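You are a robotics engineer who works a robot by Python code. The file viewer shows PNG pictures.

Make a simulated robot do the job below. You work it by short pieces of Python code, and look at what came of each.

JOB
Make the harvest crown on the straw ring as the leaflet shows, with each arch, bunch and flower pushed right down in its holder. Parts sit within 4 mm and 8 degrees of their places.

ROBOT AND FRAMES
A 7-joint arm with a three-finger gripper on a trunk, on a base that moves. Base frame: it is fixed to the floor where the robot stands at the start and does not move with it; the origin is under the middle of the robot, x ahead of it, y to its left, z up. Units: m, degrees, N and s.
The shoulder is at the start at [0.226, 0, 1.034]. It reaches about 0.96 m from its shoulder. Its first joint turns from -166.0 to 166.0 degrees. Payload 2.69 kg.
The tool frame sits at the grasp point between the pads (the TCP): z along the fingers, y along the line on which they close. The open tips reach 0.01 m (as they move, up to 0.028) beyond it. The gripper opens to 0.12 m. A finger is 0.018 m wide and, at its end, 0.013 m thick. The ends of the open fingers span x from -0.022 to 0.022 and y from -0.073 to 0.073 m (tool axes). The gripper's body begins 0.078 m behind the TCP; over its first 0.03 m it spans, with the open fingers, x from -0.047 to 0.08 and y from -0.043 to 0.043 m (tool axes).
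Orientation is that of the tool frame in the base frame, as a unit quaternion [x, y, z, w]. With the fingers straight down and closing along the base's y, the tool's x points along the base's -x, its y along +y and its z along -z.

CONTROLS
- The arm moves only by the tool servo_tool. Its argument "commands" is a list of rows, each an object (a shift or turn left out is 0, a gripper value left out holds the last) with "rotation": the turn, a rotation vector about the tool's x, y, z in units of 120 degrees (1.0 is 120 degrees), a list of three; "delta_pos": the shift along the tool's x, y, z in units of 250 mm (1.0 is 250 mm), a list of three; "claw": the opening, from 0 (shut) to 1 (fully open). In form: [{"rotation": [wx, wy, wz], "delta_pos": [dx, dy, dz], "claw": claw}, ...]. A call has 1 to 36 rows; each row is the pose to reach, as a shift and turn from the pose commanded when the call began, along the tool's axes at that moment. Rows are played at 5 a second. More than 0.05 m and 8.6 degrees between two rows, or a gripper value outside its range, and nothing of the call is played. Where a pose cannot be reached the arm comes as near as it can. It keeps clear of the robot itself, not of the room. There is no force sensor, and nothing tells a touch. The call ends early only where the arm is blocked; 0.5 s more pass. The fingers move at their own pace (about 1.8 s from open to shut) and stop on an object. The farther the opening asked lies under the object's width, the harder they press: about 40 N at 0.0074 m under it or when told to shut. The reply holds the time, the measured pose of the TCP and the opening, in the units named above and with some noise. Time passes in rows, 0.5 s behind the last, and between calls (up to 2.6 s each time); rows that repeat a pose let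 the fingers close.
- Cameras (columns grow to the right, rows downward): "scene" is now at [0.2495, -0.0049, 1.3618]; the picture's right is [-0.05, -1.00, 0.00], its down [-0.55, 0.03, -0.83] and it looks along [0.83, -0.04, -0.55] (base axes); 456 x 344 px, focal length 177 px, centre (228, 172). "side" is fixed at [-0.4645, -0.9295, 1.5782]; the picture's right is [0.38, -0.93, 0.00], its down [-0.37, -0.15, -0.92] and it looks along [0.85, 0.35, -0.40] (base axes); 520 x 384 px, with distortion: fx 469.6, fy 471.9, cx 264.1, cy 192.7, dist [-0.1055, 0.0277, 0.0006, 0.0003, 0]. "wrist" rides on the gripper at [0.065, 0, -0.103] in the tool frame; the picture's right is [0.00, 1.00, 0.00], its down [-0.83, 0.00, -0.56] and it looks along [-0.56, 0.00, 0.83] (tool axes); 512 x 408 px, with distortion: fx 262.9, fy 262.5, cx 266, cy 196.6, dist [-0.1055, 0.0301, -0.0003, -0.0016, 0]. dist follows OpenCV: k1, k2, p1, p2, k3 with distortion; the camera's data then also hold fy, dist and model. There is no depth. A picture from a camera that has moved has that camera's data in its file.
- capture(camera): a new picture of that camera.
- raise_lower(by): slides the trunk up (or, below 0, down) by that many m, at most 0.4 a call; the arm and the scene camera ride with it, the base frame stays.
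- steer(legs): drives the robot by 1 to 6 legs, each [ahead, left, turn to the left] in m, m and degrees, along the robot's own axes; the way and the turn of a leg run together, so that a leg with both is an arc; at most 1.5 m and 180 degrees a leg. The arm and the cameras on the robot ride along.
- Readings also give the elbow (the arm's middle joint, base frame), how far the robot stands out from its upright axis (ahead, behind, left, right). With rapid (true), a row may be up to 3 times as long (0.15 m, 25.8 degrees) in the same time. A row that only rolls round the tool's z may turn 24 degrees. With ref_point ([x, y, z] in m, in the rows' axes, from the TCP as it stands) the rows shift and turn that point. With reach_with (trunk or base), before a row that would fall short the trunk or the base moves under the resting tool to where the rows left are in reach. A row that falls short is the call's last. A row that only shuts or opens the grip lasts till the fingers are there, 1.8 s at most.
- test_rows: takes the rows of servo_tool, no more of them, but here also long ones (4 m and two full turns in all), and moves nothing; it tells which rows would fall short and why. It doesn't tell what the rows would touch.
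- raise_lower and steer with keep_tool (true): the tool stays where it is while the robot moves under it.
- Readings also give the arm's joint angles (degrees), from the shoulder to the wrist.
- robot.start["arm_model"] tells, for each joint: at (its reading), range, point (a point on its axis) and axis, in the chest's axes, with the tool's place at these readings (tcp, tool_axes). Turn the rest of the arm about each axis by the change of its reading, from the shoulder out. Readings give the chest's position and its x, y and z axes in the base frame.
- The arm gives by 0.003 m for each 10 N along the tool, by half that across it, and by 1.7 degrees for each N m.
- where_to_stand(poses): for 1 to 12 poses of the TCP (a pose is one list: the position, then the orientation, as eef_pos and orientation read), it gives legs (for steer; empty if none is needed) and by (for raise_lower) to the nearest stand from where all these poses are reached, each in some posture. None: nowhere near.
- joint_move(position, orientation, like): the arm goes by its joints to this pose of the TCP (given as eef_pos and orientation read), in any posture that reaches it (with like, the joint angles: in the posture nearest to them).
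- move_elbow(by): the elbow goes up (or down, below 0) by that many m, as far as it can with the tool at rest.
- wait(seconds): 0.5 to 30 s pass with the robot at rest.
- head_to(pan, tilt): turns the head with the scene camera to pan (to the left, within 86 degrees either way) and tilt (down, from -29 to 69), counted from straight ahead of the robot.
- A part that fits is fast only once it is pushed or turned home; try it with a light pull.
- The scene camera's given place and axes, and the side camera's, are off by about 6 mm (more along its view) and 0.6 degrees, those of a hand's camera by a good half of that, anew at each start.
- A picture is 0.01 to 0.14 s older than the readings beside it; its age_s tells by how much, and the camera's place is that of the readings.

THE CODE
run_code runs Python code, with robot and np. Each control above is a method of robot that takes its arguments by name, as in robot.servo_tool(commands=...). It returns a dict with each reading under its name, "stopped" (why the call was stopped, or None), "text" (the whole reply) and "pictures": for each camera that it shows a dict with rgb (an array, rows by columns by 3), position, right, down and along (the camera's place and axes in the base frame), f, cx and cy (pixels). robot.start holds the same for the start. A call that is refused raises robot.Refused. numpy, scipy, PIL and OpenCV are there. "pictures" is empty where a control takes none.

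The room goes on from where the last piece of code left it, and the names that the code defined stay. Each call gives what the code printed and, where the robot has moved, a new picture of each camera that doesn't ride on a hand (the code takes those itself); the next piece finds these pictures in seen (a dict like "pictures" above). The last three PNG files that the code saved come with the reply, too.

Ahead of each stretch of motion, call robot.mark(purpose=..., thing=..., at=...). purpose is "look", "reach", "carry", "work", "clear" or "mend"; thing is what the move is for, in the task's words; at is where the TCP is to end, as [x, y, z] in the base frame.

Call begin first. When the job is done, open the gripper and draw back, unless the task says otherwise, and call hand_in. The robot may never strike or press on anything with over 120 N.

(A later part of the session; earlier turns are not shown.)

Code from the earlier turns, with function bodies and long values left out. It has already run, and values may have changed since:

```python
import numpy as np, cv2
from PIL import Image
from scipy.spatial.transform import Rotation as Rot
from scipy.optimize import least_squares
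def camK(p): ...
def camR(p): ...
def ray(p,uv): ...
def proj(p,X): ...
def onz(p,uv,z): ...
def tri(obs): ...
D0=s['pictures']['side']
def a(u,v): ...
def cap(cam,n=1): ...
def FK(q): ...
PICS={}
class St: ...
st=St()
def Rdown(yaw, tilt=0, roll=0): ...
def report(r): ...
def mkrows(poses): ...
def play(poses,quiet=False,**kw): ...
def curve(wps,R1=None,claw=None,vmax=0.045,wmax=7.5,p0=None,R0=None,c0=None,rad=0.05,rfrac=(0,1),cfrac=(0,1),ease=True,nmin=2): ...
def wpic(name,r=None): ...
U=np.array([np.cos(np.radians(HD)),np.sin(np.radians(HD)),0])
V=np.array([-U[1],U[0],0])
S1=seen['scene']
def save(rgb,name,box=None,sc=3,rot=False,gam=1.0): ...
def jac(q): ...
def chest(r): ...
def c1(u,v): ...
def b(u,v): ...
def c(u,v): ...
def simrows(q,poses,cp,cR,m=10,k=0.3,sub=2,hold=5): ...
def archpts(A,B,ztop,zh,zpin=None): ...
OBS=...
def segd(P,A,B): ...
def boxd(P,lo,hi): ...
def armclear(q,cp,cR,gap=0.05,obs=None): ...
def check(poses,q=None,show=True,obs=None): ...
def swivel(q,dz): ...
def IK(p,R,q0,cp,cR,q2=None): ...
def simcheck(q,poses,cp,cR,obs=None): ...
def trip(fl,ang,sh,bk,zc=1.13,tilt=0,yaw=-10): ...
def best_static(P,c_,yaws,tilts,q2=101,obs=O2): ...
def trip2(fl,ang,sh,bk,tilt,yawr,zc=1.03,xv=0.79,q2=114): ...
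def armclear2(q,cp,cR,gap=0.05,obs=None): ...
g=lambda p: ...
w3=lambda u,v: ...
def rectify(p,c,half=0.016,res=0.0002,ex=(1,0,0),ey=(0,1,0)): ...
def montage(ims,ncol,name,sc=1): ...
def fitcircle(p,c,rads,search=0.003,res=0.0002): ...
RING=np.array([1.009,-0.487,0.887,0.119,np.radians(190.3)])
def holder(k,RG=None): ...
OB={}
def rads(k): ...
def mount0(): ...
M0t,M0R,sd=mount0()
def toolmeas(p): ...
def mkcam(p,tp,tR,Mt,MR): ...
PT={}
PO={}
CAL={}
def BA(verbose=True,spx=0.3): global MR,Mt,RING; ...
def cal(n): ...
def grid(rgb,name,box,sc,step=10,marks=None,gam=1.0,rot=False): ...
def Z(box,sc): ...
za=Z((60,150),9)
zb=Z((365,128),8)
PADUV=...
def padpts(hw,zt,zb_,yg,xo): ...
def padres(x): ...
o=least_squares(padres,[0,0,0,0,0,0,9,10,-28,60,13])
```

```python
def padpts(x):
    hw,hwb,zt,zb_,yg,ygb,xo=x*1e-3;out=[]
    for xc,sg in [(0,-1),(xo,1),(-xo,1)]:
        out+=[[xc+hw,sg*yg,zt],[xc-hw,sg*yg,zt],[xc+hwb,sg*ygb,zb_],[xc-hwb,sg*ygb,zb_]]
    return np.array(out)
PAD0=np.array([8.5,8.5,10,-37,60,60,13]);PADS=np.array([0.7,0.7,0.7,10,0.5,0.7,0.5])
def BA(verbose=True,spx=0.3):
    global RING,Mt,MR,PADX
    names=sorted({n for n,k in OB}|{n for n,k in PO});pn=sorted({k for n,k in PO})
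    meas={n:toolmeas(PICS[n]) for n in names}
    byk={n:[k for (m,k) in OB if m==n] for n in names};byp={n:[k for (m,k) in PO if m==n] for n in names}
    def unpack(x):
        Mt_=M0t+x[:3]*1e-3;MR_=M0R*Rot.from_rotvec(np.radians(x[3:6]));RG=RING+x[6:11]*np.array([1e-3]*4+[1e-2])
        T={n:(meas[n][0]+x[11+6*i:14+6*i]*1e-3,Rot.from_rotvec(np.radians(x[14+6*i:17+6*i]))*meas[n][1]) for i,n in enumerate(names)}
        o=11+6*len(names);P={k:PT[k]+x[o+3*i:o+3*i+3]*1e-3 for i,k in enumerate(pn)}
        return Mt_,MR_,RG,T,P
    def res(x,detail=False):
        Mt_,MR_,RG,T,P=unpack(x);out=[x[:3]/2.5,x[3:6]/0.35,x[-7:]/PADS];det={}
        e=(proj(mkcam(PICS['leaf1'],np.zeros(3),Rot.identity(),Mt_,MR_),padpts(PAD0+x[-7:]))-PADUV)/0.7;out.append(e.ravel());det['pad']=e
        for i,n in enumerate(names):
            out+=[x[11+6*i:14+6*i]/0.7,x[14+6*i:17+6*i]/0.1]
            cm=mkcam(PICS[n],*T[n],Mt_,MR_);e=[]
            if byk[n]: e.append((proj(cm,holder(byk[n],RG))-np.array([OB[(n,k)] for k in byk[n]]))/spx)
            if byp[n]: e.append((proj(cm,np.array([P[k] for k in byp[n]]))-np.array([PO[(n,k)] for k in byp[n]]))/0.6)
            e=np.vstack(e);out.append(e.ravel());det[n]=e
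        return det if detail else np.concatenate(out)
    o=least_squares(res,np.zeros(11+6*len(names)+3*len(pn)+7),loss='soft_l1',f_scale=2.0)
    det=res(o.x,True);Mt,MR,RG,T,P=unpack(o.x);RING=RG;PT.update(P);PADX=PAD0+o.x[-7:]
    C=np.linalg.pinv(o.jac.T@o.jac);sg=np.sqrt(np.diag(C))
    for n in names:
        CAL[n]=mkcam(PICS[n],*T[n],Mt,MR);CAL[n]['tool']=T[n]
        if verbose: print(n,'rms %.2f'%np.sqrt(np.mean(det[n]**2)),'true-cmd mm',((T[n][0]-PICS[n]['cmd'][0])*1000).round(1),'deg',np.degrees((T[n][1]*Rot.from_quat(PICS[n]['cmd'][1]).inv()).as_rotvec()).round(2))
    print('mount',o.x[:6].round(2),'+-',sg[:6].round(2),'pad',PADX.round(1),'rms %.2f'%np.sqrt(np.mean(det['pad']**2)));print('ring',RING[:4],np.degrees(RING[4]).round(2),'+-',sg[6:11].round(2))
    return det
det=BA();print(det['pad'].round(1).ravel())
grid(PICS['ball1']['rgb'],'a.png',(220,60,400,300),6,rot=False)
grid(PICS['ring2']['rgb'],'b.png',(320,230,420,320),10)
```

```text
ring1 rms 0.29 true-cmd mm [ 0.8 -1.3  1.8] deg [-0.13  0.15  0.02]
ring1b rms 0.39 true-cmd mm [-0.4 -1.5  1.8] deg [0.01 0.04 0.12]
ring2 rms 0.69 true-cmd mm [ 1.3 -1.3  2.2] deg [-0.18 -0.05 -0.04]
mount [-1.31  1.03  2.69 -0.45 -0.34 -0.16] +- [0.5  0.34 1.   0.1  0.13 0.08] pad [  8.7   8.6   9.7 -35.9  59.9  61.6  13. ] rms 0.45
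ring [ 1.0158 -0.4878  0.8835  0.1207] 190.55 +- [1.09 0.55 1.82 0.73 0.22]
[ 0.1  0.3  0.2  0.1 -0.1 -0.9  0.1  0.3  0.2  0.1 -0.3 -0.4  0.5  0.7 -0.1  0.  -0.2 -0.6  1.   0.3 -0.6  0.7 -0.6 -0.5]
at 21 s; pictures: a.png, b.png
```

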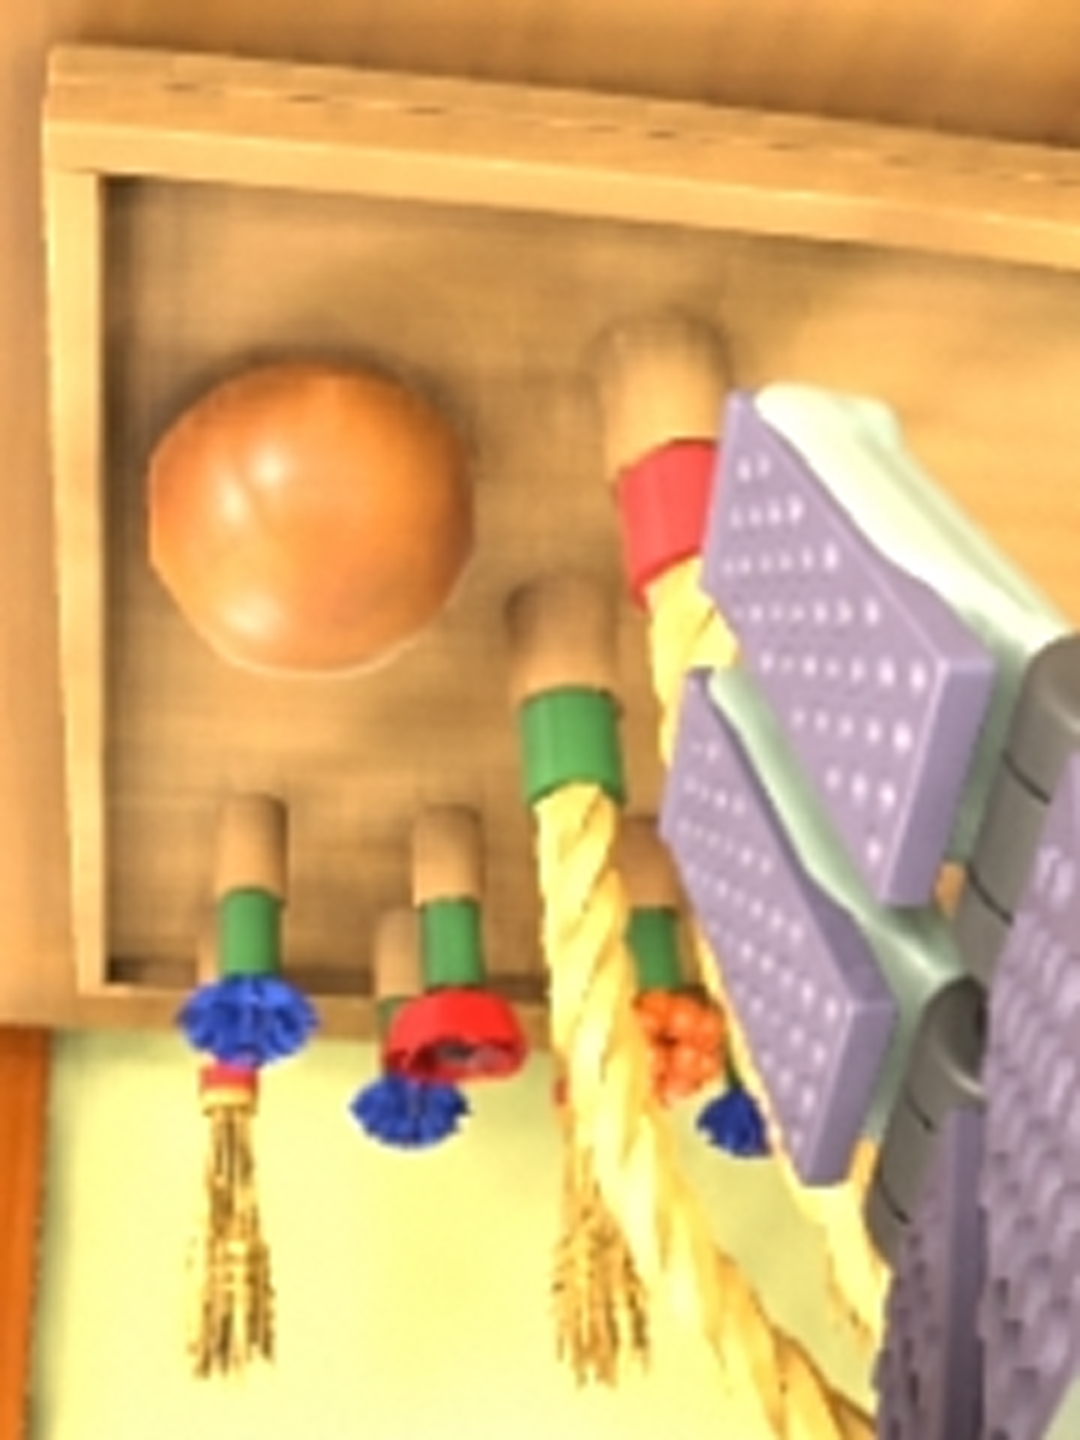

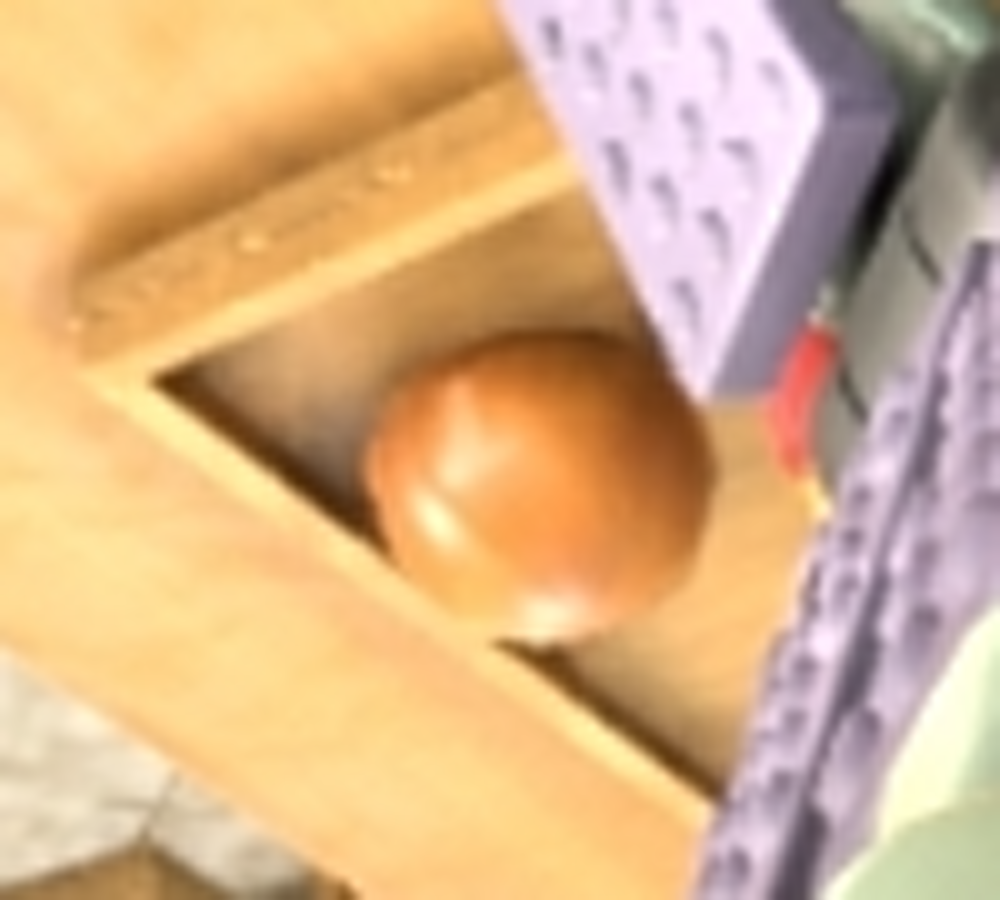

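```python
za=Z((220,60),6);zb=Z((320,230),10)
PO[('ball1','trayBRin')]=za(102,172);PO[('ring2','trayBRin')]=zb(148,378);PT['trayBRin']=np.array([1.18,-0.19,0.855])
PO[('ball1','trayBRbot')]=za(50,47);PO[('ring2','trayBRbot')]=zb(72,292);PT['trayBRbot']=np.array([1.19,-0.2,0.84])
PO[('ball1','ball')]=za(311,516);PO[('ring2','ball')]=zb(540,487);PT['ball']=np.array([1.164,-0.115,0.863])
BA();print(PT)
cb=cal('ball1');d=np.linalg.norm(PT['ball']-cb['position'])
print('dia',d*np.arccos(ray(cb,za(148,516))@ray(cb,za(475,516))),d*np.arccos(ray(cb,za(311,358))@ray(cb,za(311,674))))
zr=PT['trayBRin'][2]
print('far rim inner',onz(cb,za(105,985),zr),onz(cb,za(104,580),zr),'right rim inner',onz(cb,za(1075,268),zr))
for z in (0.865,0.87,0.875): print(z,'red leg band bottom',onz(cb,za(675,470),z),'green',onz(cb,za(570,705),z))
```

```text
ball1 rms 0.19 true-cmd mm [-0.3 -0.1  1. ] deg [0.08 0.13 0.3 ]
ring1 rms 0.29 true-cmd mm [ 0.8 -1.3  1.7] deg [-0.13  0.15  0.02]
ring1b rms 0.39 true-cmd mm [-0.4 -1.5  1.7] deg [0.01 0.04 0.12]
ring2 rms 0.62 true-cmd mm [ 1.2 -1.3  2.2] deg [-0.18 -0.04 -0.04]
mount [-1.31  1.02  2.67 -0.44 -0.33 -0.17] +- [0.46 0.32 0.91 0.1  0.12 0.08] pad [  8.7   8.6   9.7 -35.9  59.9  61.6  13. ] rms 0.46
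ring [ 1.0157 -0.4878  0.8835  0.1207] 190.56 +- [1.01 0.52 1.67 0.72 0.21]
{'trayBRin': array([ 1.1917, -0.1841,  0.8568]), 'trayBRbot': array([ 1.1989, -0.1913,  0.8388]), 'ball': array([ 1.1661, -0.1167,  0.8645])}
dia 0.055297772249136304 0.05295367605547626
far rim inner [1.239  0.1122 0.8568] [ 1.2062 -0.0907  0.8568] right rim inner [ 1.0507 -0.161   0.8568]
0.865 red leg band bottom [ 1.1063 -0.1266  0.865 ] green [ 1.1164 -0.0545  0.865 ]
0.87 red leg band bottom [ 1.1078 -0.1326  0.87  ] green [ 1.1177 -0.0626  0.87  ]
0.875 red leg band bottom [ 1.1093 -0.1386  0.875 ] green [ 1.1189 -0.0707  0.875 ]
at 21 s; pictures: none, as the robot has not moved
```

```python
def onplane(p,uv,P0,n):
    v=np.atleast_2d(ray(p,uv));o=np.array(p['position']);X=o+v*((np.array(P0)-o)@n/(v@n))[:,None]
    return X[0] if np.ndim(uv)==1 else X
def toolcam(): return mkcam(PICS['leaf1'],np.zeros(3),Rot.identity(),Mt,MR)
tc=toolcam()
for nm,gap,kn,edge,tip,lk in [('ring1',0.12,(118,690),(52,715),(416,486),(225,1010)),('ring2',0.102,(235,648),(172,672),(486,465),(255,1000)),('ball1',0.0744,(378,610),(318,635),(582,447),(310,980))]:
    print(gap,[onplane(tc,w3(*u),[0.009,0,0],np.array([1.,0,0])).round(4) for u in (kn,edge,tip,lk)])
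TU=np.array([np.cos(np.radians(-9.1)),np.sin(np.radians(-9.1)),0]);TV=np.array([-TU[1],TU[0],0])
gl=np.array([1.118,-0.063,0.87]);rl=np.array([1.108,-0.132,0.87])
for uv in [(946,550),(950,620),(958,690),(985,770),(1030,845),(1075,905),(1425,985),(1470,960),(1515,900),(1525,780),(1500,680),(1468,585),(1447,535)]:
    X=onplane(cb,w3(*uv),gl,TV);print('green',((X-gl)@TU).round(4),X[2].round(4))
for uv in [(411,393),(410,330),(418,250),(437,185),(470,135),(500,108),(545,105),(580,145),(598,210),(600,288)]:
    X=onplane(D0,b(*uv),[1.094,-0.140,0.88],TV);print('red',((X-np.array([1.094,-0.14,0]))@TU).round(4),X[2].round(4))
```

```text
0.12 [array([ 0.009 , -0.0744, -0.0395]), array([ 0.009 , -0.0789, -0.0437]), array([ 0.009 , -0.0603,  0.0097]), array([ 0.009 , -0.0406, -0.0735])]
0.102 [array([ 0.009 , -0.0652, -0.0318]), array([ 0.009 , -0.0701, -0.0363]), array([ 0.009 , -0.0515,  0.0173]), array([ 0.009 , -0.0388, -0.0727])]
0.0744 [array([ 0.009 , -0.0511, -0.0239]), array([ 0.009 , -0.0562, -0.0291]), array([ 0.009 , -0.037 ,  0.0244]), array([ 0.009 , -0.0355, -0.0709])]
green -0.0001 0.8783
green 0.0009 0.9085
green 0.0003 0.936
green -0.0068 0.9648
green -0.0199 0.9899
green -0.033 1.009
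green -0.1551 1.0375
green -0.1758 1.0303
green -0.2029 1.0111
green -0.2278 0.9672
green -0.2354 0.9253
green -0.2395 0.8804
green -0.2397 0.8545
red -0.2351 0.8914
red -0.2317 0.9391
red -0.2176 0.9952
red -0.1927 1.0363
red -0.1529 1.0623
red -0.1169 1.0729
red -0.0626 1.0609
red -0.0201 1.0178
red 0.0009 0.9586
red 0.0005 0.8931
at 21 s; pictures: none, as the robot has not moved
```

```python
def arch2(far,ztop,zh,zpin=None,u=None):
    u=TU if u is None else u;C=np.array([far[0],far[1],0])-0.12*u;out=[];z0=ztop-0.12
    for t in np.linspace(0,np.pi,61): out.append(C+0.12*np.cos(t)*u+[0,0,z0+0.12*np.sin(t)])
    for z in np.arange(0.845,z0,0.005): out+=[C+0.12*u+[0,0,z],C-0.12*u+[0,0,z]]
    for sg in(-1,1): out+=[C+sg*0.078*u+[0,0,zh-d] for d in (0.006,0.015,0.025)]
    if zpin: out+=[C+[0,0,zpin-d] for d in (0.006,0.02,0.035)]
    return np.array(out)
OBS['red']=arch2(rl,1.066,1.075);OBS['green']=arch2(gl,1.045,1.06,1.095)
def ztip(g): return np.interp(g,[0,0.03,0.05,0.0744,0.102,0.12],[0.026,0.028,0.0272,0.0244,0.0173,0.0097])
def gboxes(g):
    zt=ztip(g);B={}
    for nm,sg,hx in(('s',-1,0.009),('d',1,0.022)):
        def bx(y0,y1,z0,z1): return ([-hx,min(sg*y0,sg*y1),z0],[hx,max(sg*y0,sg*y1),z1])
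        B[nm+'tip']=bx(g/2,g/2+0.013,zt-0.025,zt);B[nm+'mid']=bx(g/2,g/2+0.018,zt-0.046,zt-0.025);B[nm+'kn']=bx(g/2+0.005,g/2+0.022,zt-0.058,zt-0.041)
        B[nm+'lk']=bx(min(g/2,0.02),max(g/2+0.02,0.04),-0.08,zt-0.055)
    B['body']=([-0.047,-0.043,-0.15],[0.047,0.043,-0.078]);B['cam']=([0.04,-0.022,-0.15],[0.088,0.022,-0.08])
    return B
def gripclear(p,R,g,P,rad=0.009):
    T=R.inv().apply(P-p);return {k:boxd(T,*bx).min()-rad for k,bx in gboxes(g).items()}
def lowest(p,R,g):
    return min(R.apply(np.array(np.meshgrid(*zip(*bx))).reshape(3,-1).T)[:,2].min() for bx in gboxes(g).values())+p[2]
rim=np.array([PT['trayBRin']+t*TV+w*TU for t in np.arange(0,0.3,0.003) for w in (0,0.004,0.008)]+[PT['trayBRin']-t*TU-w*TV for t in np.arange(0,0.3,0.003) for w in (0,0.004,0.008)])
ARC=np.vstack([OBS['red'],OBS['green']]);BALL=PT['ball']
cands=[]
for az in range(-180,180,15):
  for lean in [0,10,20,30,40,50]:
    if lean==0 and az!=0: continue
    zt_=-np.array([np.sin(np.radians(lean))*np.cos(np.radians(az)),np.sin(np.radians(lean))*np.sin(np.radians(az)),np.cos(np.radians(lean))])
    Rl_=Rot.align_vectors([zt_],[[0,0,-1]])[0]
    for yaw in range(-180,180,10):
        R=Rl_*Rdown(yaw);g=0.066;pp=BALL-zt_*(ztip(0.055)-0.009)
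        if lowest(pp,R,g)<0.847: continue
        d1=gripclear(pp,R,g,ARC);d2=gripclear(pp,R,g,rim,0)
        m=min(min(d1.values()),min(d2.values())+0.002)
        if m>0.005: cands.append((round(m,4),az,lean,yaw,min(d1,key=d1.get),round(min(d1.values()),3),round(min(d2.values()),3),pp,R))
print(len(cands))
cp,cR=chest(st.r)
for dv,du in [(0,0),(0,0.015),(0.1,0.015),(0.2,0.015)]:
    c_=cp+dv*V+du*U;out=[]
    for cd in cands:
        pp,R=cd[-2:];w=pp-R.apply([0,0,0.235])
        if np.linalg.norm(w-(c_+cR@[0.1,0,0]))>0.712: continue
        q,e=IK(pp,R,[-45,108,100,50,-100,-90,np.clip(-((cd[3]+5+180)%360-180),-160,160)],c_,cR,108)
        if e>0.05: continue
        d,_=armclear2(q,c_,cR,0.066,{'a':ARC});ma=min(d[k] for k in('upper','elbow','fore','wrist'))
        out.append((min(cd[0],ma/2),ma,cd[:7],q.round(0)))
    out.sort(key=lambda x:-x[0]);print(dv,du,len(out))
    for o in out[:5]: print('   ',o[1:])
```

```text
66
0 0 0
0 0.015 0
0.1 0.015 15
    (0.021, (np.float64(0.0104), -60, 10, 170, 'body', np.float64(0.01), np.float64(0.015)), array([ -48.,  115.,  132.,   50., -128.,  -84., -172.]))
    (0.016, (np.float64(0.0064), -75, 10, 170, 'body', np.float64(0.006), np.float64(0.015)), array([ -47.,  119.,  140.,   55., -134.,  -77., -172.]))
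    (0.01, (np.float64(0.0081), 60, 10, 150, 'body', np.float64(0.008), np.float64(0.011)), array([ -50.,  108.,  128.,   36., -139.,  -91., -141.]))
    (0.01, (np.float64(0.0064), 60, 10, 170, 'body', np.float64(0.006), np.float64(0.015)), array([ -50.,  108.,  128.,   36., -139.,  -91., -161.]))
    (0.01, (np.float64(0.0073), 75, 10, 150, 'body', np.float64(0.007), np.float64(0.011)), array([ -54.,  108.,  121.,   41., -135.,  -88., -144.]))
0.2 0.015 45
    (0.035, (np.float64(0.0173), 0, 10, 170, 'body', np.float64(0.017), np.float64(0.015)), array([ -40.,  121.,  147.,   56., -151.,  -82., -172.]))
    (0.035, (np.float64(0.0161), 15, 10, 170, 'body', np.float64(0.016), np.float64(0.015)), array([ -43.,  120.,  143.,   56., -150.,  -83., -172.]))
    (0.034, (np.float64(0.0138), 30, 10, 170, 'body', np.float64(0.014), np.float64(0.015)), array([ -45.,  120.,  139.,   57., -149.,  -82., -172.]))
    (0.024, (np.float64(0.0123), -15, 10, 160, 'body', np.float64(0.012), np.float64(0.013)), array([ -48.,  114.,  123.,   58., -128.,  -89., -172.]))
    (0.026, (np.float64(0.0118), -30, 10, 160, 'body', np.float64(0.012), np.float64(0.013)), array([ -46.,  118.,  129.,   60., -132.,  -85., -172.]))
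at 21 s; pictures: none, as the robot has not moved
```

```python
def zat(p,uv,xy):
    v=ray(p,uv);o=np.array(p['position']);t=(np.array(xy[:2])-o[:2])@v[:2]/(v[:2]@v[:2]);return o+t*v
print('pin top',zat(S1,c1(562,105),[0.990,-0.049]),'red hub top',zat(S1,c1(718,128),[0.979,-0.118]),'far holder',zat(S1,c1(742,40),[1.056,-0.13]))
def Rlean(az,lean,yaw):
    zt_=-np.array([np.sin(np.radians(lean))*np.cos(np.radians(az)),np.sin(np.radians(lean))*np.sin(np.radians(az)),np.cos(np.radians(lean))])
    return Rot.align_vectors([zt_],[[0,0,-1]])[0]*Rdown(yaw)
def pathclear(Q,c_,cR,g,P):
    best={}
    for i,q in enumerate(Q):
        d,el=armclear2(q,c_,cR,g,{'a':P});pp,RR,_,_=FK(q);d={k:d[k] for k in('upper','elbow','fore','wrist')}
        gc=gripclear(cR@pp+c_,Rot.from_matrix(cR@RR),g,P);k=min(gc,key=gc.get);d['grip']=gc[k]
        for k,v in d.items():
            if k not in best or v<best[k][0]: best[k]=(round(float(v),3),i)
    return best,el.round(3)
for dv,az,lean,yaw in [(0.16,-30,10,155),(0.19,-30,10,155),(0.19,-10,10,152),(0.22,-10,10,150),(0.19,-10,7,152),(0.14,-45,10,158)]:
    c_=cp+dv*V+0.015*U;R=Rlean(az,lean,yaw);zt_=R.apply([0,0,1]);pp=BALL-zt_*(ztip(0.055)-0.010)
    pre=pp-zt_*0.12
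    a1=curve([pre-dv*V-0.015*U],R,claw=0.56);Q1=simrows(st.r['joint angles'],a1,cp,cR,m=8,k=1)
    sweep=[pathclear([Q1[-1]],cp+t*(dv*V+0.015*U),cR,0.067,ARC)[0] for t in np.linspace(0,1,10)]
    a2=curve([pp],p0=pre,R0=R,c0=0.56,vmax=0.03);Q2=simrows(Q1[-1],a2,c_,cR,m=8,k=1)
    print(dv,az,lean,yaw,len(a1),Q1[-1].round(0),Q2[-1].round(0),'sweep',{k:min(s_[k][0] for s_ in sweep) for k in sweep[0]},'\n     desc',pathclear(Q2,c_,cR,0.067,ARC),'rim',round(min(gripclear(pp,R,0.067,rim,0).values()),3),'low',lowest(pp,R,0.067).round(3))
```

```text
pin top [ 0.9894 -0.0472  1.0923] red hub top [ 0.9784 -0.1144  1.0712] far holder [ 1.0557 -0.1269  1.0723]
0.16 -30 10 155 11 [ -41.  112.  108.   31. -111. -109. -157.] [ -51.  109.  113.   54. -116.  -93. -166.] sweep {'upper': 0.068, 'elbow': 0.02, 'fore': 0.059, 'wrist': 0.089, 'grip': 0.038} 
     desc ({'upper': (0.067, 1), 'elbow': (0.01, 2), 'fore': (0.005, 5), 'wrist': (0.029, 5), 'grip': (0.009, 7)}, array([ 0.845, -0.101,  1.136])) rim 0.012 low 0.852
0.19 -30 10 155 11 [ -43.  113.  105.   40. -112. -108. -164.] [ -48.  116.  126.   59. -128.  -86. -167.] sweep {'upper': 0.068, 'elbow': 0.014, 'fore': 0.063, 'wrist': 0.089, 'grip': 0.038} 
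     desc ({'upper': (0.069, 0), 'elbow': (0.014, 0), 'fore': (0.018, 5), 'wrist': (0.029, 5), 'grip': (0.009, 7)}, array([ 0.85 , -0.093,  1.171])) rim 0.012 low 0.852
0.19 -10 10 152 11 [ -40.  112.  111.   32. -118. -109. -155.] [ -51.  110.  114.   56. -120.  -93. -165.] sweep {'upper': 0.062, 'elbow': 0.009, 'fore': 0.059, 'wrist': 0.09, 'grip': 0.036} 
     desc ({'upper': (0.064, 0), 'elbow': (0.01, 0), 'fore': (0.005, 5), 'wrist': (0.033, 5), 'grip': (0.007, 7)}, array([ 0.852, -0.074,  1.14 ])) rim 0.012 low 0.852
0.22 -10 10 150 11 [ -42.  113.  107.   40. -118. -108. -160.] [ -49.  113.  118.   61. -125.  -90. -166.] sweep {'upper': 0.068, 'elbow': 0.015, 'fore': 0.064, 'wrist': 0.09, 'grip': 0.034} 
     desc ({'upper': (0.07, 0), 'elbow': (0.018, 0), 'fore': (0.007, 5), 'wrist': (0.033, 5), 'grip': (0.006, 7)}, array([ 0.857, -0.054,  1.158])) rim 0.011 low 0.852
0.19 -10 7 152 11 [ -47.  111.   98.   43. -110. -107. -162.] [ -54.  110.  111.   61. -118.  -90. -167.] sweep {'upper': 0.07, 'elbow': 0.015, 'fore': 0.058, 'wrist': 0.078, 'grip': 0.03} 
     desc ({'upper': (0.071, 0), 'elbow': (0.016, 0), 'fore': (-0.004, 5), 'wrist': (0.026, 5), 'grip': (0.001, 5)}, array([ 0.841, -0.059,  1.143])) rim 0.011 low 0.853
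0.14 -45 10 158 12 [ -43.  111.  103.   35. -105. -108. -161.] [ -52.  109.  114.   54. -114.  -92. -168.] sweep {'upper': 0.074, 'elbow': 0.028, 'fore': 0.059, 'wrist': 0.085, 'grip': 0.038} 
     desc ({'upper': (0.069, 2), 'elbow': (0.014, 2), 'fore': (0.002, 5), 'wrist': (0.025, 5), 'grip': (0.009, 7)}, array([ 0.838, -0.116,  1.137])) rim 0.013 low 0.849
at 21 s; pictures: none, as the robot has not moved
```

```python
dv,du=0.19,0.006
Rb_=Rlean(-28,11,154);zt_=Rb_.apply([0,0,1]);ppb=BALL-zt_*(ztip(0.055)-0.010);pre=ppb-zt_*0.125
c_=cp+dv*V+du*U;pre0=pre-dv*V-du*U
qj,e=IK(pre0,Rb_,[-42,116,112,40,-118,-105,-162],cp,cR,116.5);print(pre0,qj.round(1),e)
q0=np.array(st.r['joint angles'])
Qj=[q0+(qj-q0)*t for t in np.linspace(0,1,12)];print(pathclear(Qj,cp,cR,0.07,ARC),np.array([cR@FK(q)[0]+cp for q in Qj])[::3])
sweep=[pathclear([qj],cp+t*(dv*V+du*U),cR,0.067,ARC)[0] for t in np.linspace(0,1,10)];print({k:min(s_[k][0] for s_ in sweep) for k in sweep[0]})
a2=curve([ppb],p0=pre,R0=Rb_,c0=0.56,vmax=0.03);Q2=simrows(qj,a2,c_,cR,m=8,k=1);print(Q2[-1].round(0),pathclear(Q2,c_,cR,0.067,ARC))
```

```text
[ 1.1414 -0.3132  1.0036] [ -31.3  116.5  138.5   26.5 -138.  -105.4 -152.6] 1.70405905724331e-14
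({'upper': (0.166, 0), 'elbow': (0.135, 0), 'fore': (0.132, 0), 'wrist': (0.128, 0), 'grip': (0.051, 0)}, array([ 0.826, -0.358,  1.17 ])) [[ 1.1652 -0.2247  0.9772]
 [ 1.1497 -0.2454  0.9612]
 [ 1.1402 -0.2675  0.9639]
 [ 1.1386 -0.2932  0.9828]]
{'upper': 0.092, 'elbow': 0.038, 'fore': 0.09, 'wrist': 0.097, 'grip': 0.041}
[ -43.  116.  132.   54. -133.  -87. -163.] ({'upper': (0.092, 5), 'elbow': (0.039, 5), 'fore': (0.022, 5), 'wrist': (0.032, 5), 'grip': (0.01, 7)}, array([ 0.853, -0.111,  1.17 ]))
at 21 s; pictures: none, as the robot has not moved
```

```python
robot.mark(purpose='reach',thing='ball',at=[float(x) for x in ppb])
r=robot.joint_move(position=[float(x) for x in pre0],orientation=[float(x) for x in Rb_.as_quat()],like=[float(x) for x in qj])
st.p=pre0.copy();st.R=Rb_;st.r=r;report(r)
cp1,cR1=chest(r);sweep=[pathclear([r['joint angles']],cp1+t*(dv*V+du*U),cR1,0.074,ARC)[0] for t in np.linspace(0,1,10)];sw={k:min(s_[k][0] for s_ in sweep) for k in sweep[0]};print(sw)
p=wpic('pass1');save(p['rgb'],'b.png',None,2)
if min(sw.values())>0.025:
    r=robot.steer(legs=[[du+0.002,dv,0]]);st.r=r;st.p=np.array(r['eef_pos']);report(r);print(r['robot x, y, heading'],pre)
    p=wpic('ball2');save(p['rgb'],'a.png',None,3)
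```

```text
t 23.2 stop None eef [1.1403, -0.3115, 1.0028] err mm [-1.1  1.7 -0.8] rot [-0.11 -0.16  0.22] gap 0.0744 
   q [-33.1, 115.0, 129.2, 26.8, -130.0, -106.6, -154.3] elbow [0.827, -0.3536, 1.1658] chest [0.4032, -0.4124, 1.0342]
{'upper': 0.082, 'elbow': 0.029, 'fore': 0.079, 'wrist': 0.096, 'grip': 0.04}
t 25.4 stop None eef [1.1934, -0.1286, 1.0047] err mm [0. 0. 0.] rot [-0.11 -0.16  0.22] gap 0.0744 
   q [-33.0, 114.9, 129.1, 26.6, -129.9, -106.7, -154.1] elbow [0.8796, -0.1652, 1.1666] chest [0.4546, -0.2306, 1.0356]
[0.3307, -0.2034, -13.5] [ 1.19   -0.1294  1.0036]
at 25 s; pictures: scene, side, b.png, a.png
```

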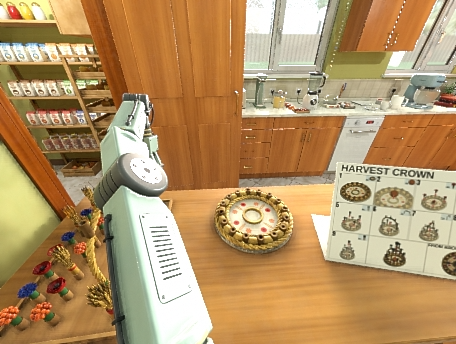

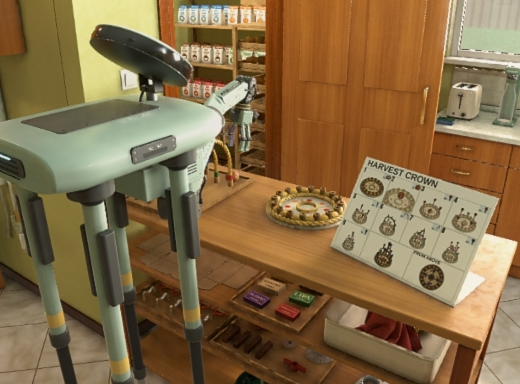

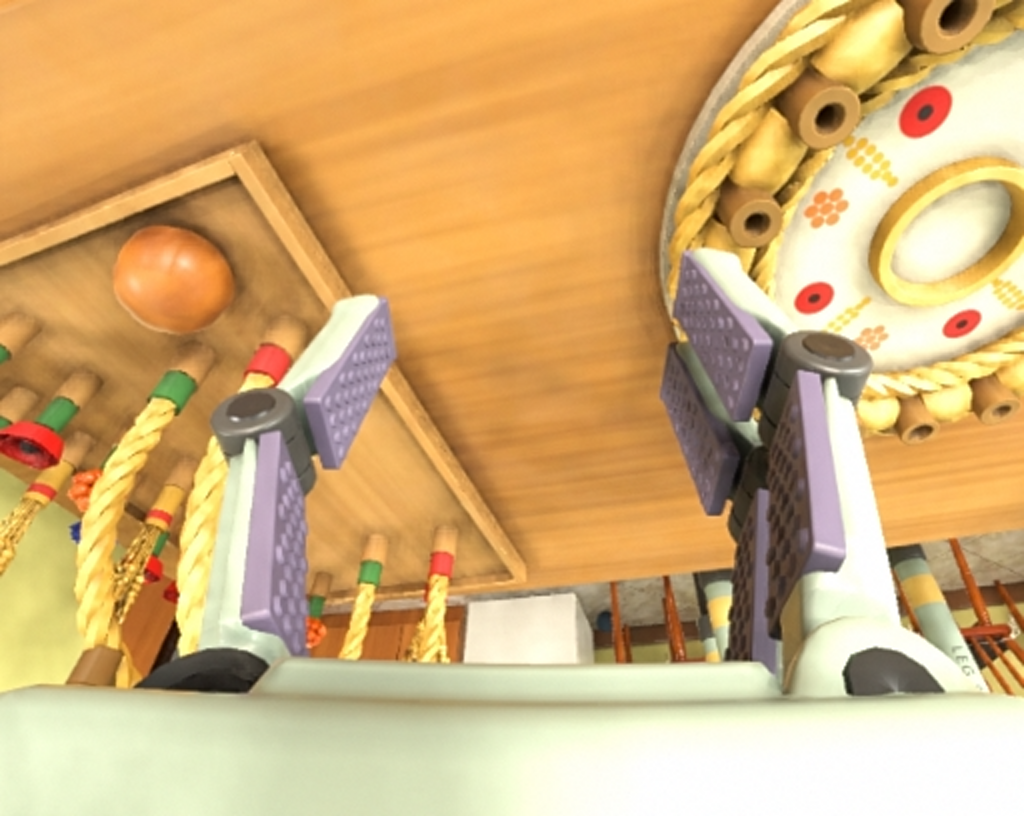

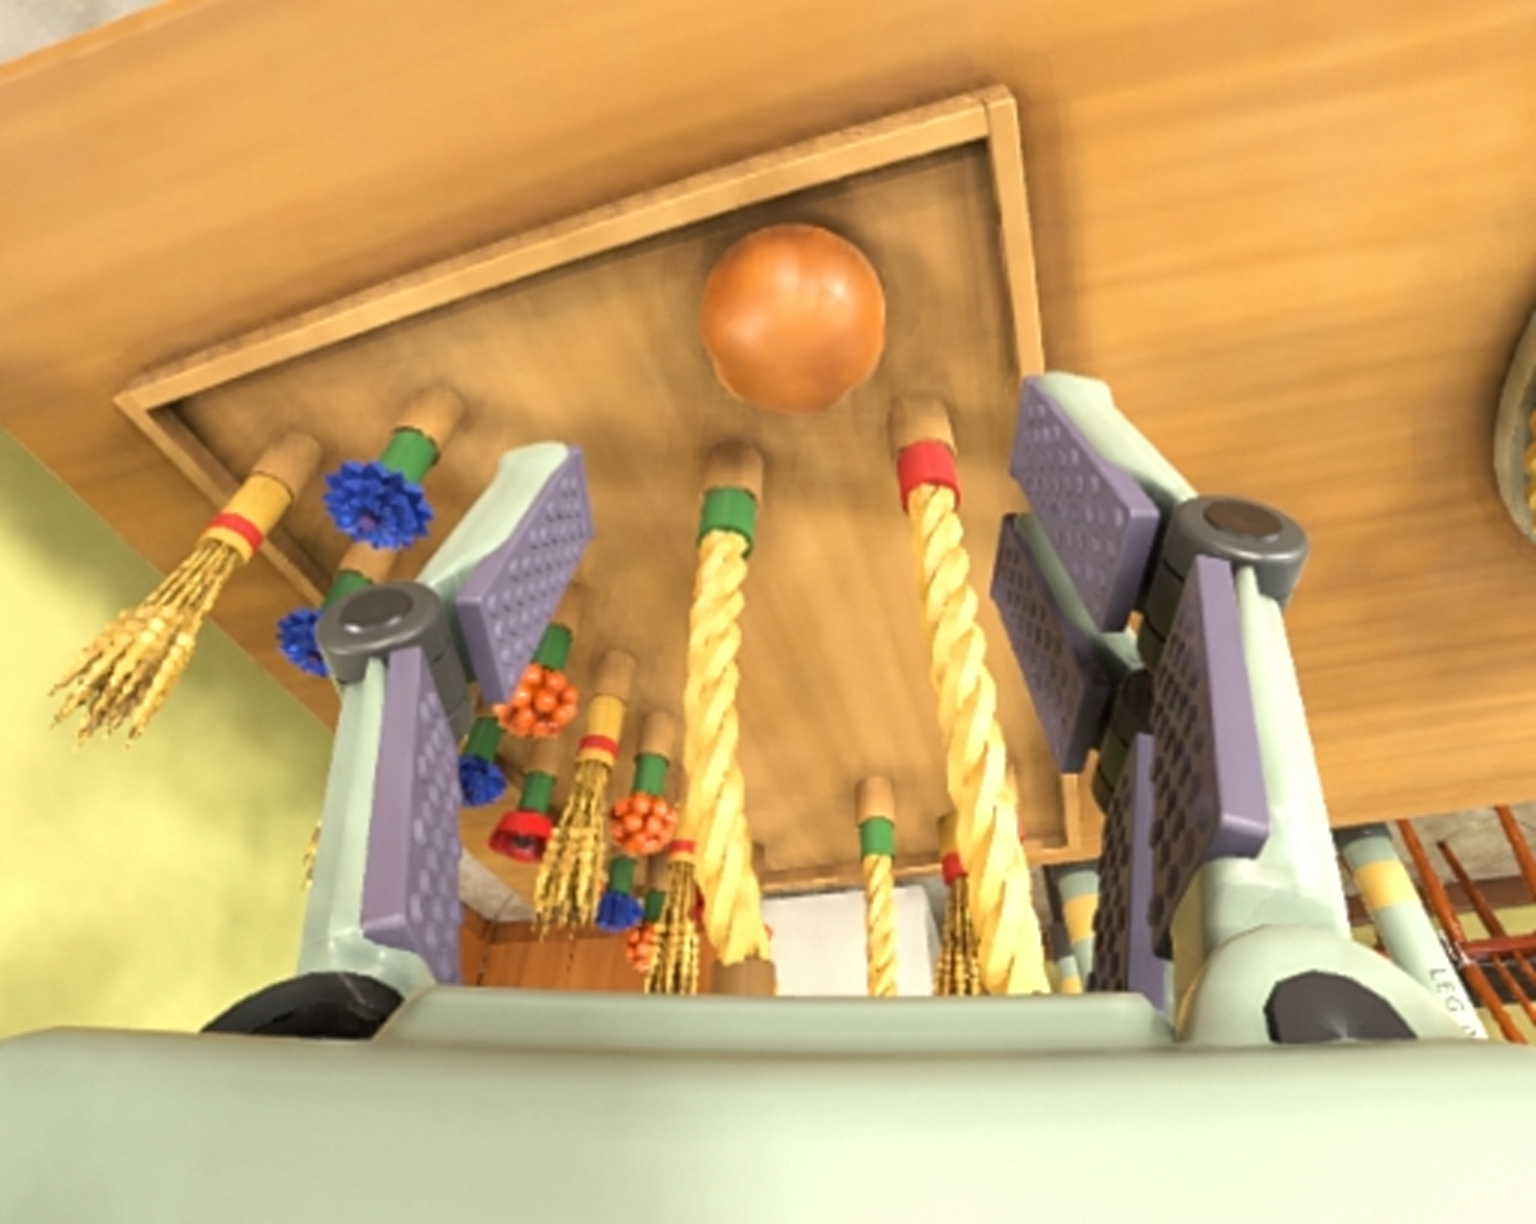

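```python
w2=lambda u,v:((u+0.5)/2-0.5,(v+0.5)/2-0.5)
def addring(name,ks,search=0.003,show=None):
    cm=cal(name);ims=[]
    for k in ks:
        uv=proj(cm,holder(k))
        if not(8<uv[0]<504 and 8<uv[1]<330): continue
        c_,sc_,im=fitcircle(cm,holder(k),rads(k),search=search);OB[(name,k)]=proj(cm,c_);ims.append(im)
        print(k,((c_-holder(k))[:2]*1000).round(1),round(sc_,1),end='; ')
    print()
    if show: montage(ims,8,show)
print([(k,(proj(cal('pass1'),holder(k))*2).round()) for k in range(16)])
addring('pass1',[5,6,7,15,0],show='a.png')
grid(PICS['ball2']['rgb'],'b.png',(220,20,360,200),8)
grid(PICS['pass1']['rgb'],'c.png',(0,60,170,240),8)
```

```text
[(0, array([1001.,  407.])), (1, array([920., 429.])), (2, array([848., 431.])), (3, array([789., 413.])), (4, array([748., 373.])), (5, array([732., 307.])), (6, array([756., 217.])), (7, array([829., 109.])), (8, array([959.,   3.])), (9, array([1155.,  -92.])), (10, array([1399., -149.])), (11, array([1526.,  -87.])), (12, array([1457.,   64.])), (13, array([1318.,  203.])), (14, array([1193.,  300.])), (15, array([1090.,  366.]))]
5 [-1.9  3.4] 2.9; 6 [-2.9  0.1] 6.5; 7 [-3.   0.2] 7.2; 0 [-2.7 -0.3] 4.5;
at 25 s; pictures: a.png, b.png, c.png
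```

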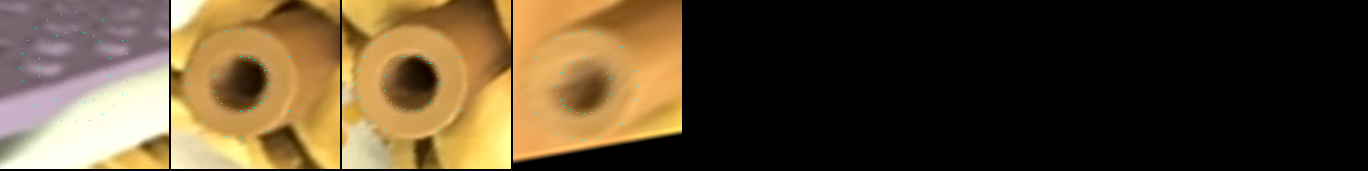

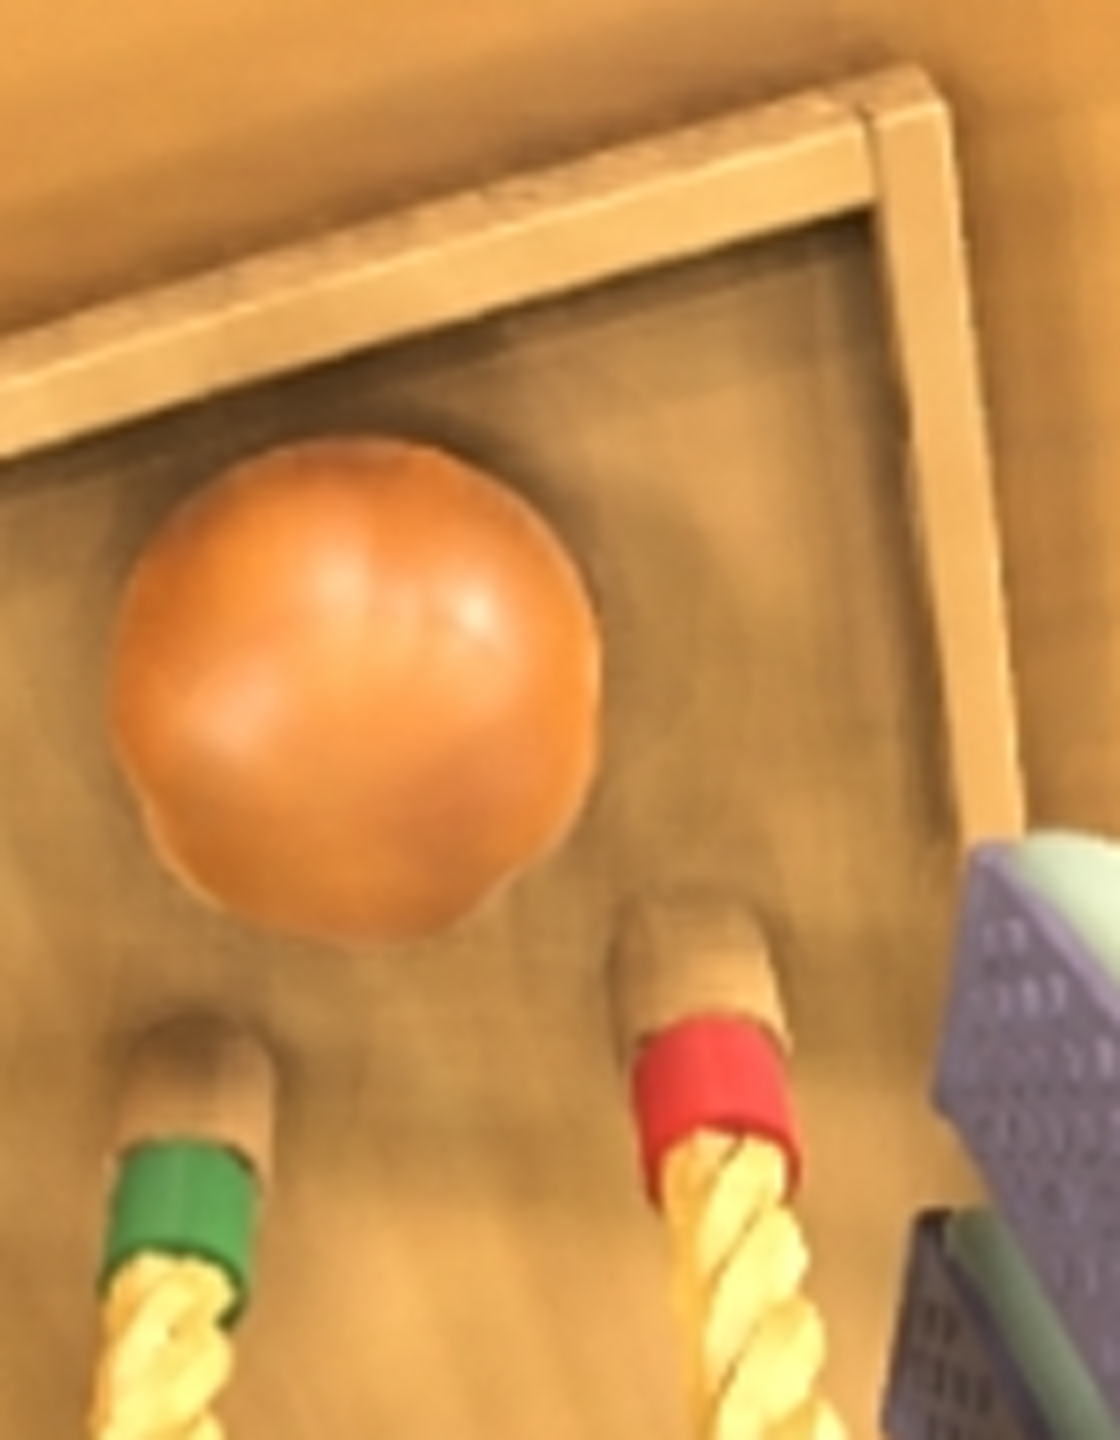

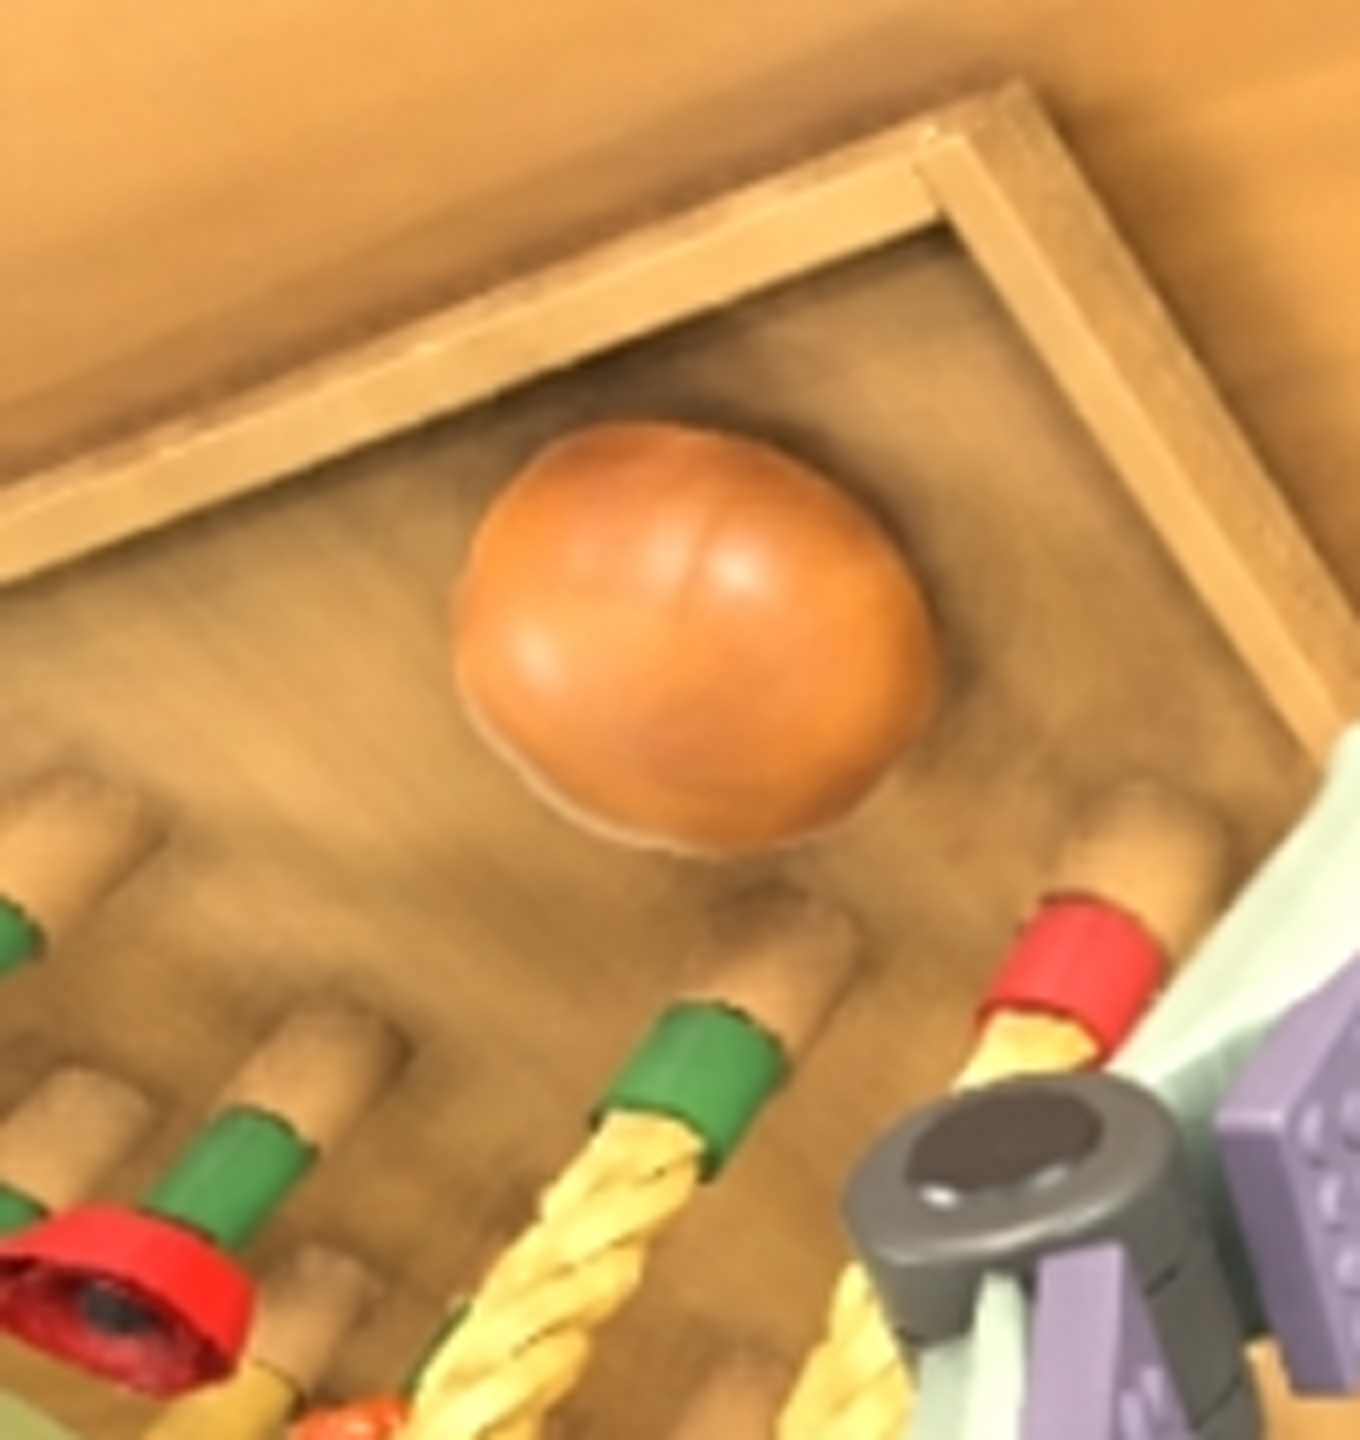

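```python
del OB[('pass1',5)]
za=Z((220,20),8);zb=Z((0,60),8)
PO[('ball2','trayBRin')]=za(878,203);PO[('pass1','trayBRin')]=zb(947,216)
PO[('ball2','trayBRbot')]=za(920,62);PO[('pass1','trayBRbot')]=zb(1018,78)
PO[('ball2','ball')]=za(355,690);PO[('pass1','ball')]=zb(697,640)
det=BA();print(PT)
def tricyl(obs,r):
    X=tri(obs)[0]
    def f(x):
        out=[]
        for p,uv in obs:
            d=np.r_[p['position'][:2]-x[:2],0];d/=np.linalg.norm(d);out.append(proj(p,x+r*d)-uv)
        return np.ravel(out)
    o=least_squares(f,X);return o.x,o.fun.round(1)
zc_=Z((220,60),6)
print('red',tricyl([(cal('ball2'),za(705,1013)),(cal('pass1'),zb(1110,902)),(cal('ball1'),zc_(675,443))],0.0095))
print('green',tricyl([(cal('ball2'),za(192,1138)),(cal('pass1'),zb(735,1008)),(cal('ball1'),zc_(570,686))],0.0095))
c2=cal('ball2');d=np.linalg.norm(PT['ball']-c2['position']);print('dia',d*np.arccos(ray(c2,za(108,690))@ray(c2,za(602,690))),d*np.arccos(ray(c2,za(355,435))@ray(c2,za(355,947))))
```

```text
ball1 rms 0.55 true-cmd mm [-0.2 -0.1  0.9] deg [0.08 0.13 0.27]
ball2 rms 0.44 true-cmd mm [-0.8  1.  -0.4] deg [-0.13 -0.12  0.17]
pass1 rms 0.36 true-cmd mm [-0.4  0.9 -0.3] deg [-0.2  -0.17  0.15]
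ring1 rms 0.30 true-cmd mm [ 0.9 -1.3  1.6] deg [-0.13  0.14  0.04]
ring1b rms 0.40 true-cmd mm [-0.3 -1.5  1.6] deg [0.02 0.03 0.14]
ring2 rms 0.73 true-cmd mm [ 0.7 -0.9  2.1] deg [-0.21 -0.03 -0.03]
mount [-1.14  1.12  2.17 -0.41 -0.37 -0.17] +- [0.42 0.26 0.81 0.09 0.1  0.07] pad [  8.7   8.6   9.7 -36.2  60.1  61.8  13.1] rms 0.46
ring [ 1.0146 -0.4878  0.885   0.1201] 190.57 +- [0.47 0.44 0.89 0.28 0.17]
{'trayBRin': array([ 1.1919, -0.1835,  0.8557]), 'trayBRbot': array([ 1.1986, -0.1929,  0.8401]), 'ball': array([ 1.1672, -0.1119,  0.8606])}
red (array([ 1.1079, -0.1335,  0.8731]), array([-0.3, -0.5,  0.8,  0.8, -0.5,  0.2]))
green (array([ 1.1182, -0.0624,  0.8713]), array([-0.3, -0.6,  0.8,  1.1, -0.7,  0.1]))
dia 0.05729675617081447 0.05756505775894203
at 25 s; pictures: none, as the robot has not moved
```

```python
print('floor',zat(c2,za(835,272),PT['trayBRin']))
BALL=PT['ball'].copy();rl=np.array([1.1079,-0.1335,0.873]);gl=np.array([1.1182,-0.0624,0.872])
OBS['red']=arch2(rl,1.066,1.075);OBS['green']=arch2(gl,1.045,1.06,1.095);ARC=np.vstack([OBS['red'],OBS['green']])
st.p=st.p+np.array([-0.0008,0.001,-0.0004]);st.R=Rot.from_rotvec(np.radians([-0.1,-0.1,0.15]))*Rb_
cp,cR=chest(st.r)
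for az,lean,yaw in [(-28,11,154),(-25,13,156),(-20,14,157)]:
    R=Rlean(az,lean,yaw);zt_=R.apply([0,0,1]);pp=BALL-zt_*(ztip(0.055)-0.007)
    a2=curve([pp-zt_*0.05,pp],R,claw=0.59,vmax=0.025,cfrac=(0,0.3));Q2=simrows(st.r['joint angles'],a2,cp,cR,m=8,k=1)
    print(len(a2),Q2[-1].round(0),pathclear(Q2,cp,cR,0.071,ARC),'rim',round(min(gripclear(pp,R,0.071,rim,0).values()),3),'low',lowest(pp,R,0.071).round(4),lowest(pp,R,0.055).round(4))
```

```text
floor [ 1.1908 -0.1767  0.8669]
7 [ -45.  114.  128.   54. -130.  -88. -164.] ({'upper': (0.085, 0), 'elbow': (0.031, 0), 'fore': (0.02, 6), 'wrist': (0.033, 6), 'grip': (0.009, 8)}, array([ 0.854, -0.103,  1.165])) rim 0.013 low 0.851 0.8493
7 [ -43.  113.  130.   50. -131.  -91. -164.] ({'upper': (0.076, 6), 'elbow': (0.023, 6), 'fore': (0.018, 6), 'wrist': (0.038, 6), 'grip': (0.014, 8)}, array([ 0.862, -0.113,  1.158])) rim 0.015 low 0.8504 0.8487
7 [ -42.  112.  130.   47. -131.  -93. -164.] ({'upper': (0.067, 6), 'elbow': (0.013, 6), 'fore': (0.015, 6), 'wrist': (0.042, 6), 'grip': (0.015, 8)}, array([ 0.866, -0.116,  1.15 ])) rim 0.015 low 0.8507 0.8489
at 25 s; pictures: none, as the robot has not moved
```

```python
R=Rlean(-27,12,154);zt_=R.apply([0,0,1]);ppb=BALL-zt_*(ztip(0.055)-0.007)
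a2=curve([ppb-zt_*0.05,ppb],R,claw=0.59,vmax=0.025,cfrac=(0,0.3))
robot.mark(purpose='reach',thing='ball',at=[float(x) for x in ppb])
r=play(a2);p=wpic('ball3');save(p['rgb'],'a.png',None,3)
print(pathclear([r['joint angles']],*chest(r),0.071,ARC))
```

```text
t 27.3 stop None eef [1.1723, -0.1116, 0.8793] err mm [ 1.4  2.2 -0.5] rot [ 0.19 -0.09  0.06] gap 0.0712 
   q [-45.5, 111.5, 122.6, 52.3, -123.9, -91.6, -164.9] elbow [0.8572, -0.0972, 1.1497] chest [0.4547, -0.2305, 1.0363]
({'upper': (0.073, 0), 'elbow': (0.021, 0), 'fore': (0.015, 0), 'wrist': (0.036, 0), 'grip': (0.011, 0)}, array([ 0.858, -0.098,  1.151]))
at 27 s; pictures: scene, side, a.png
```

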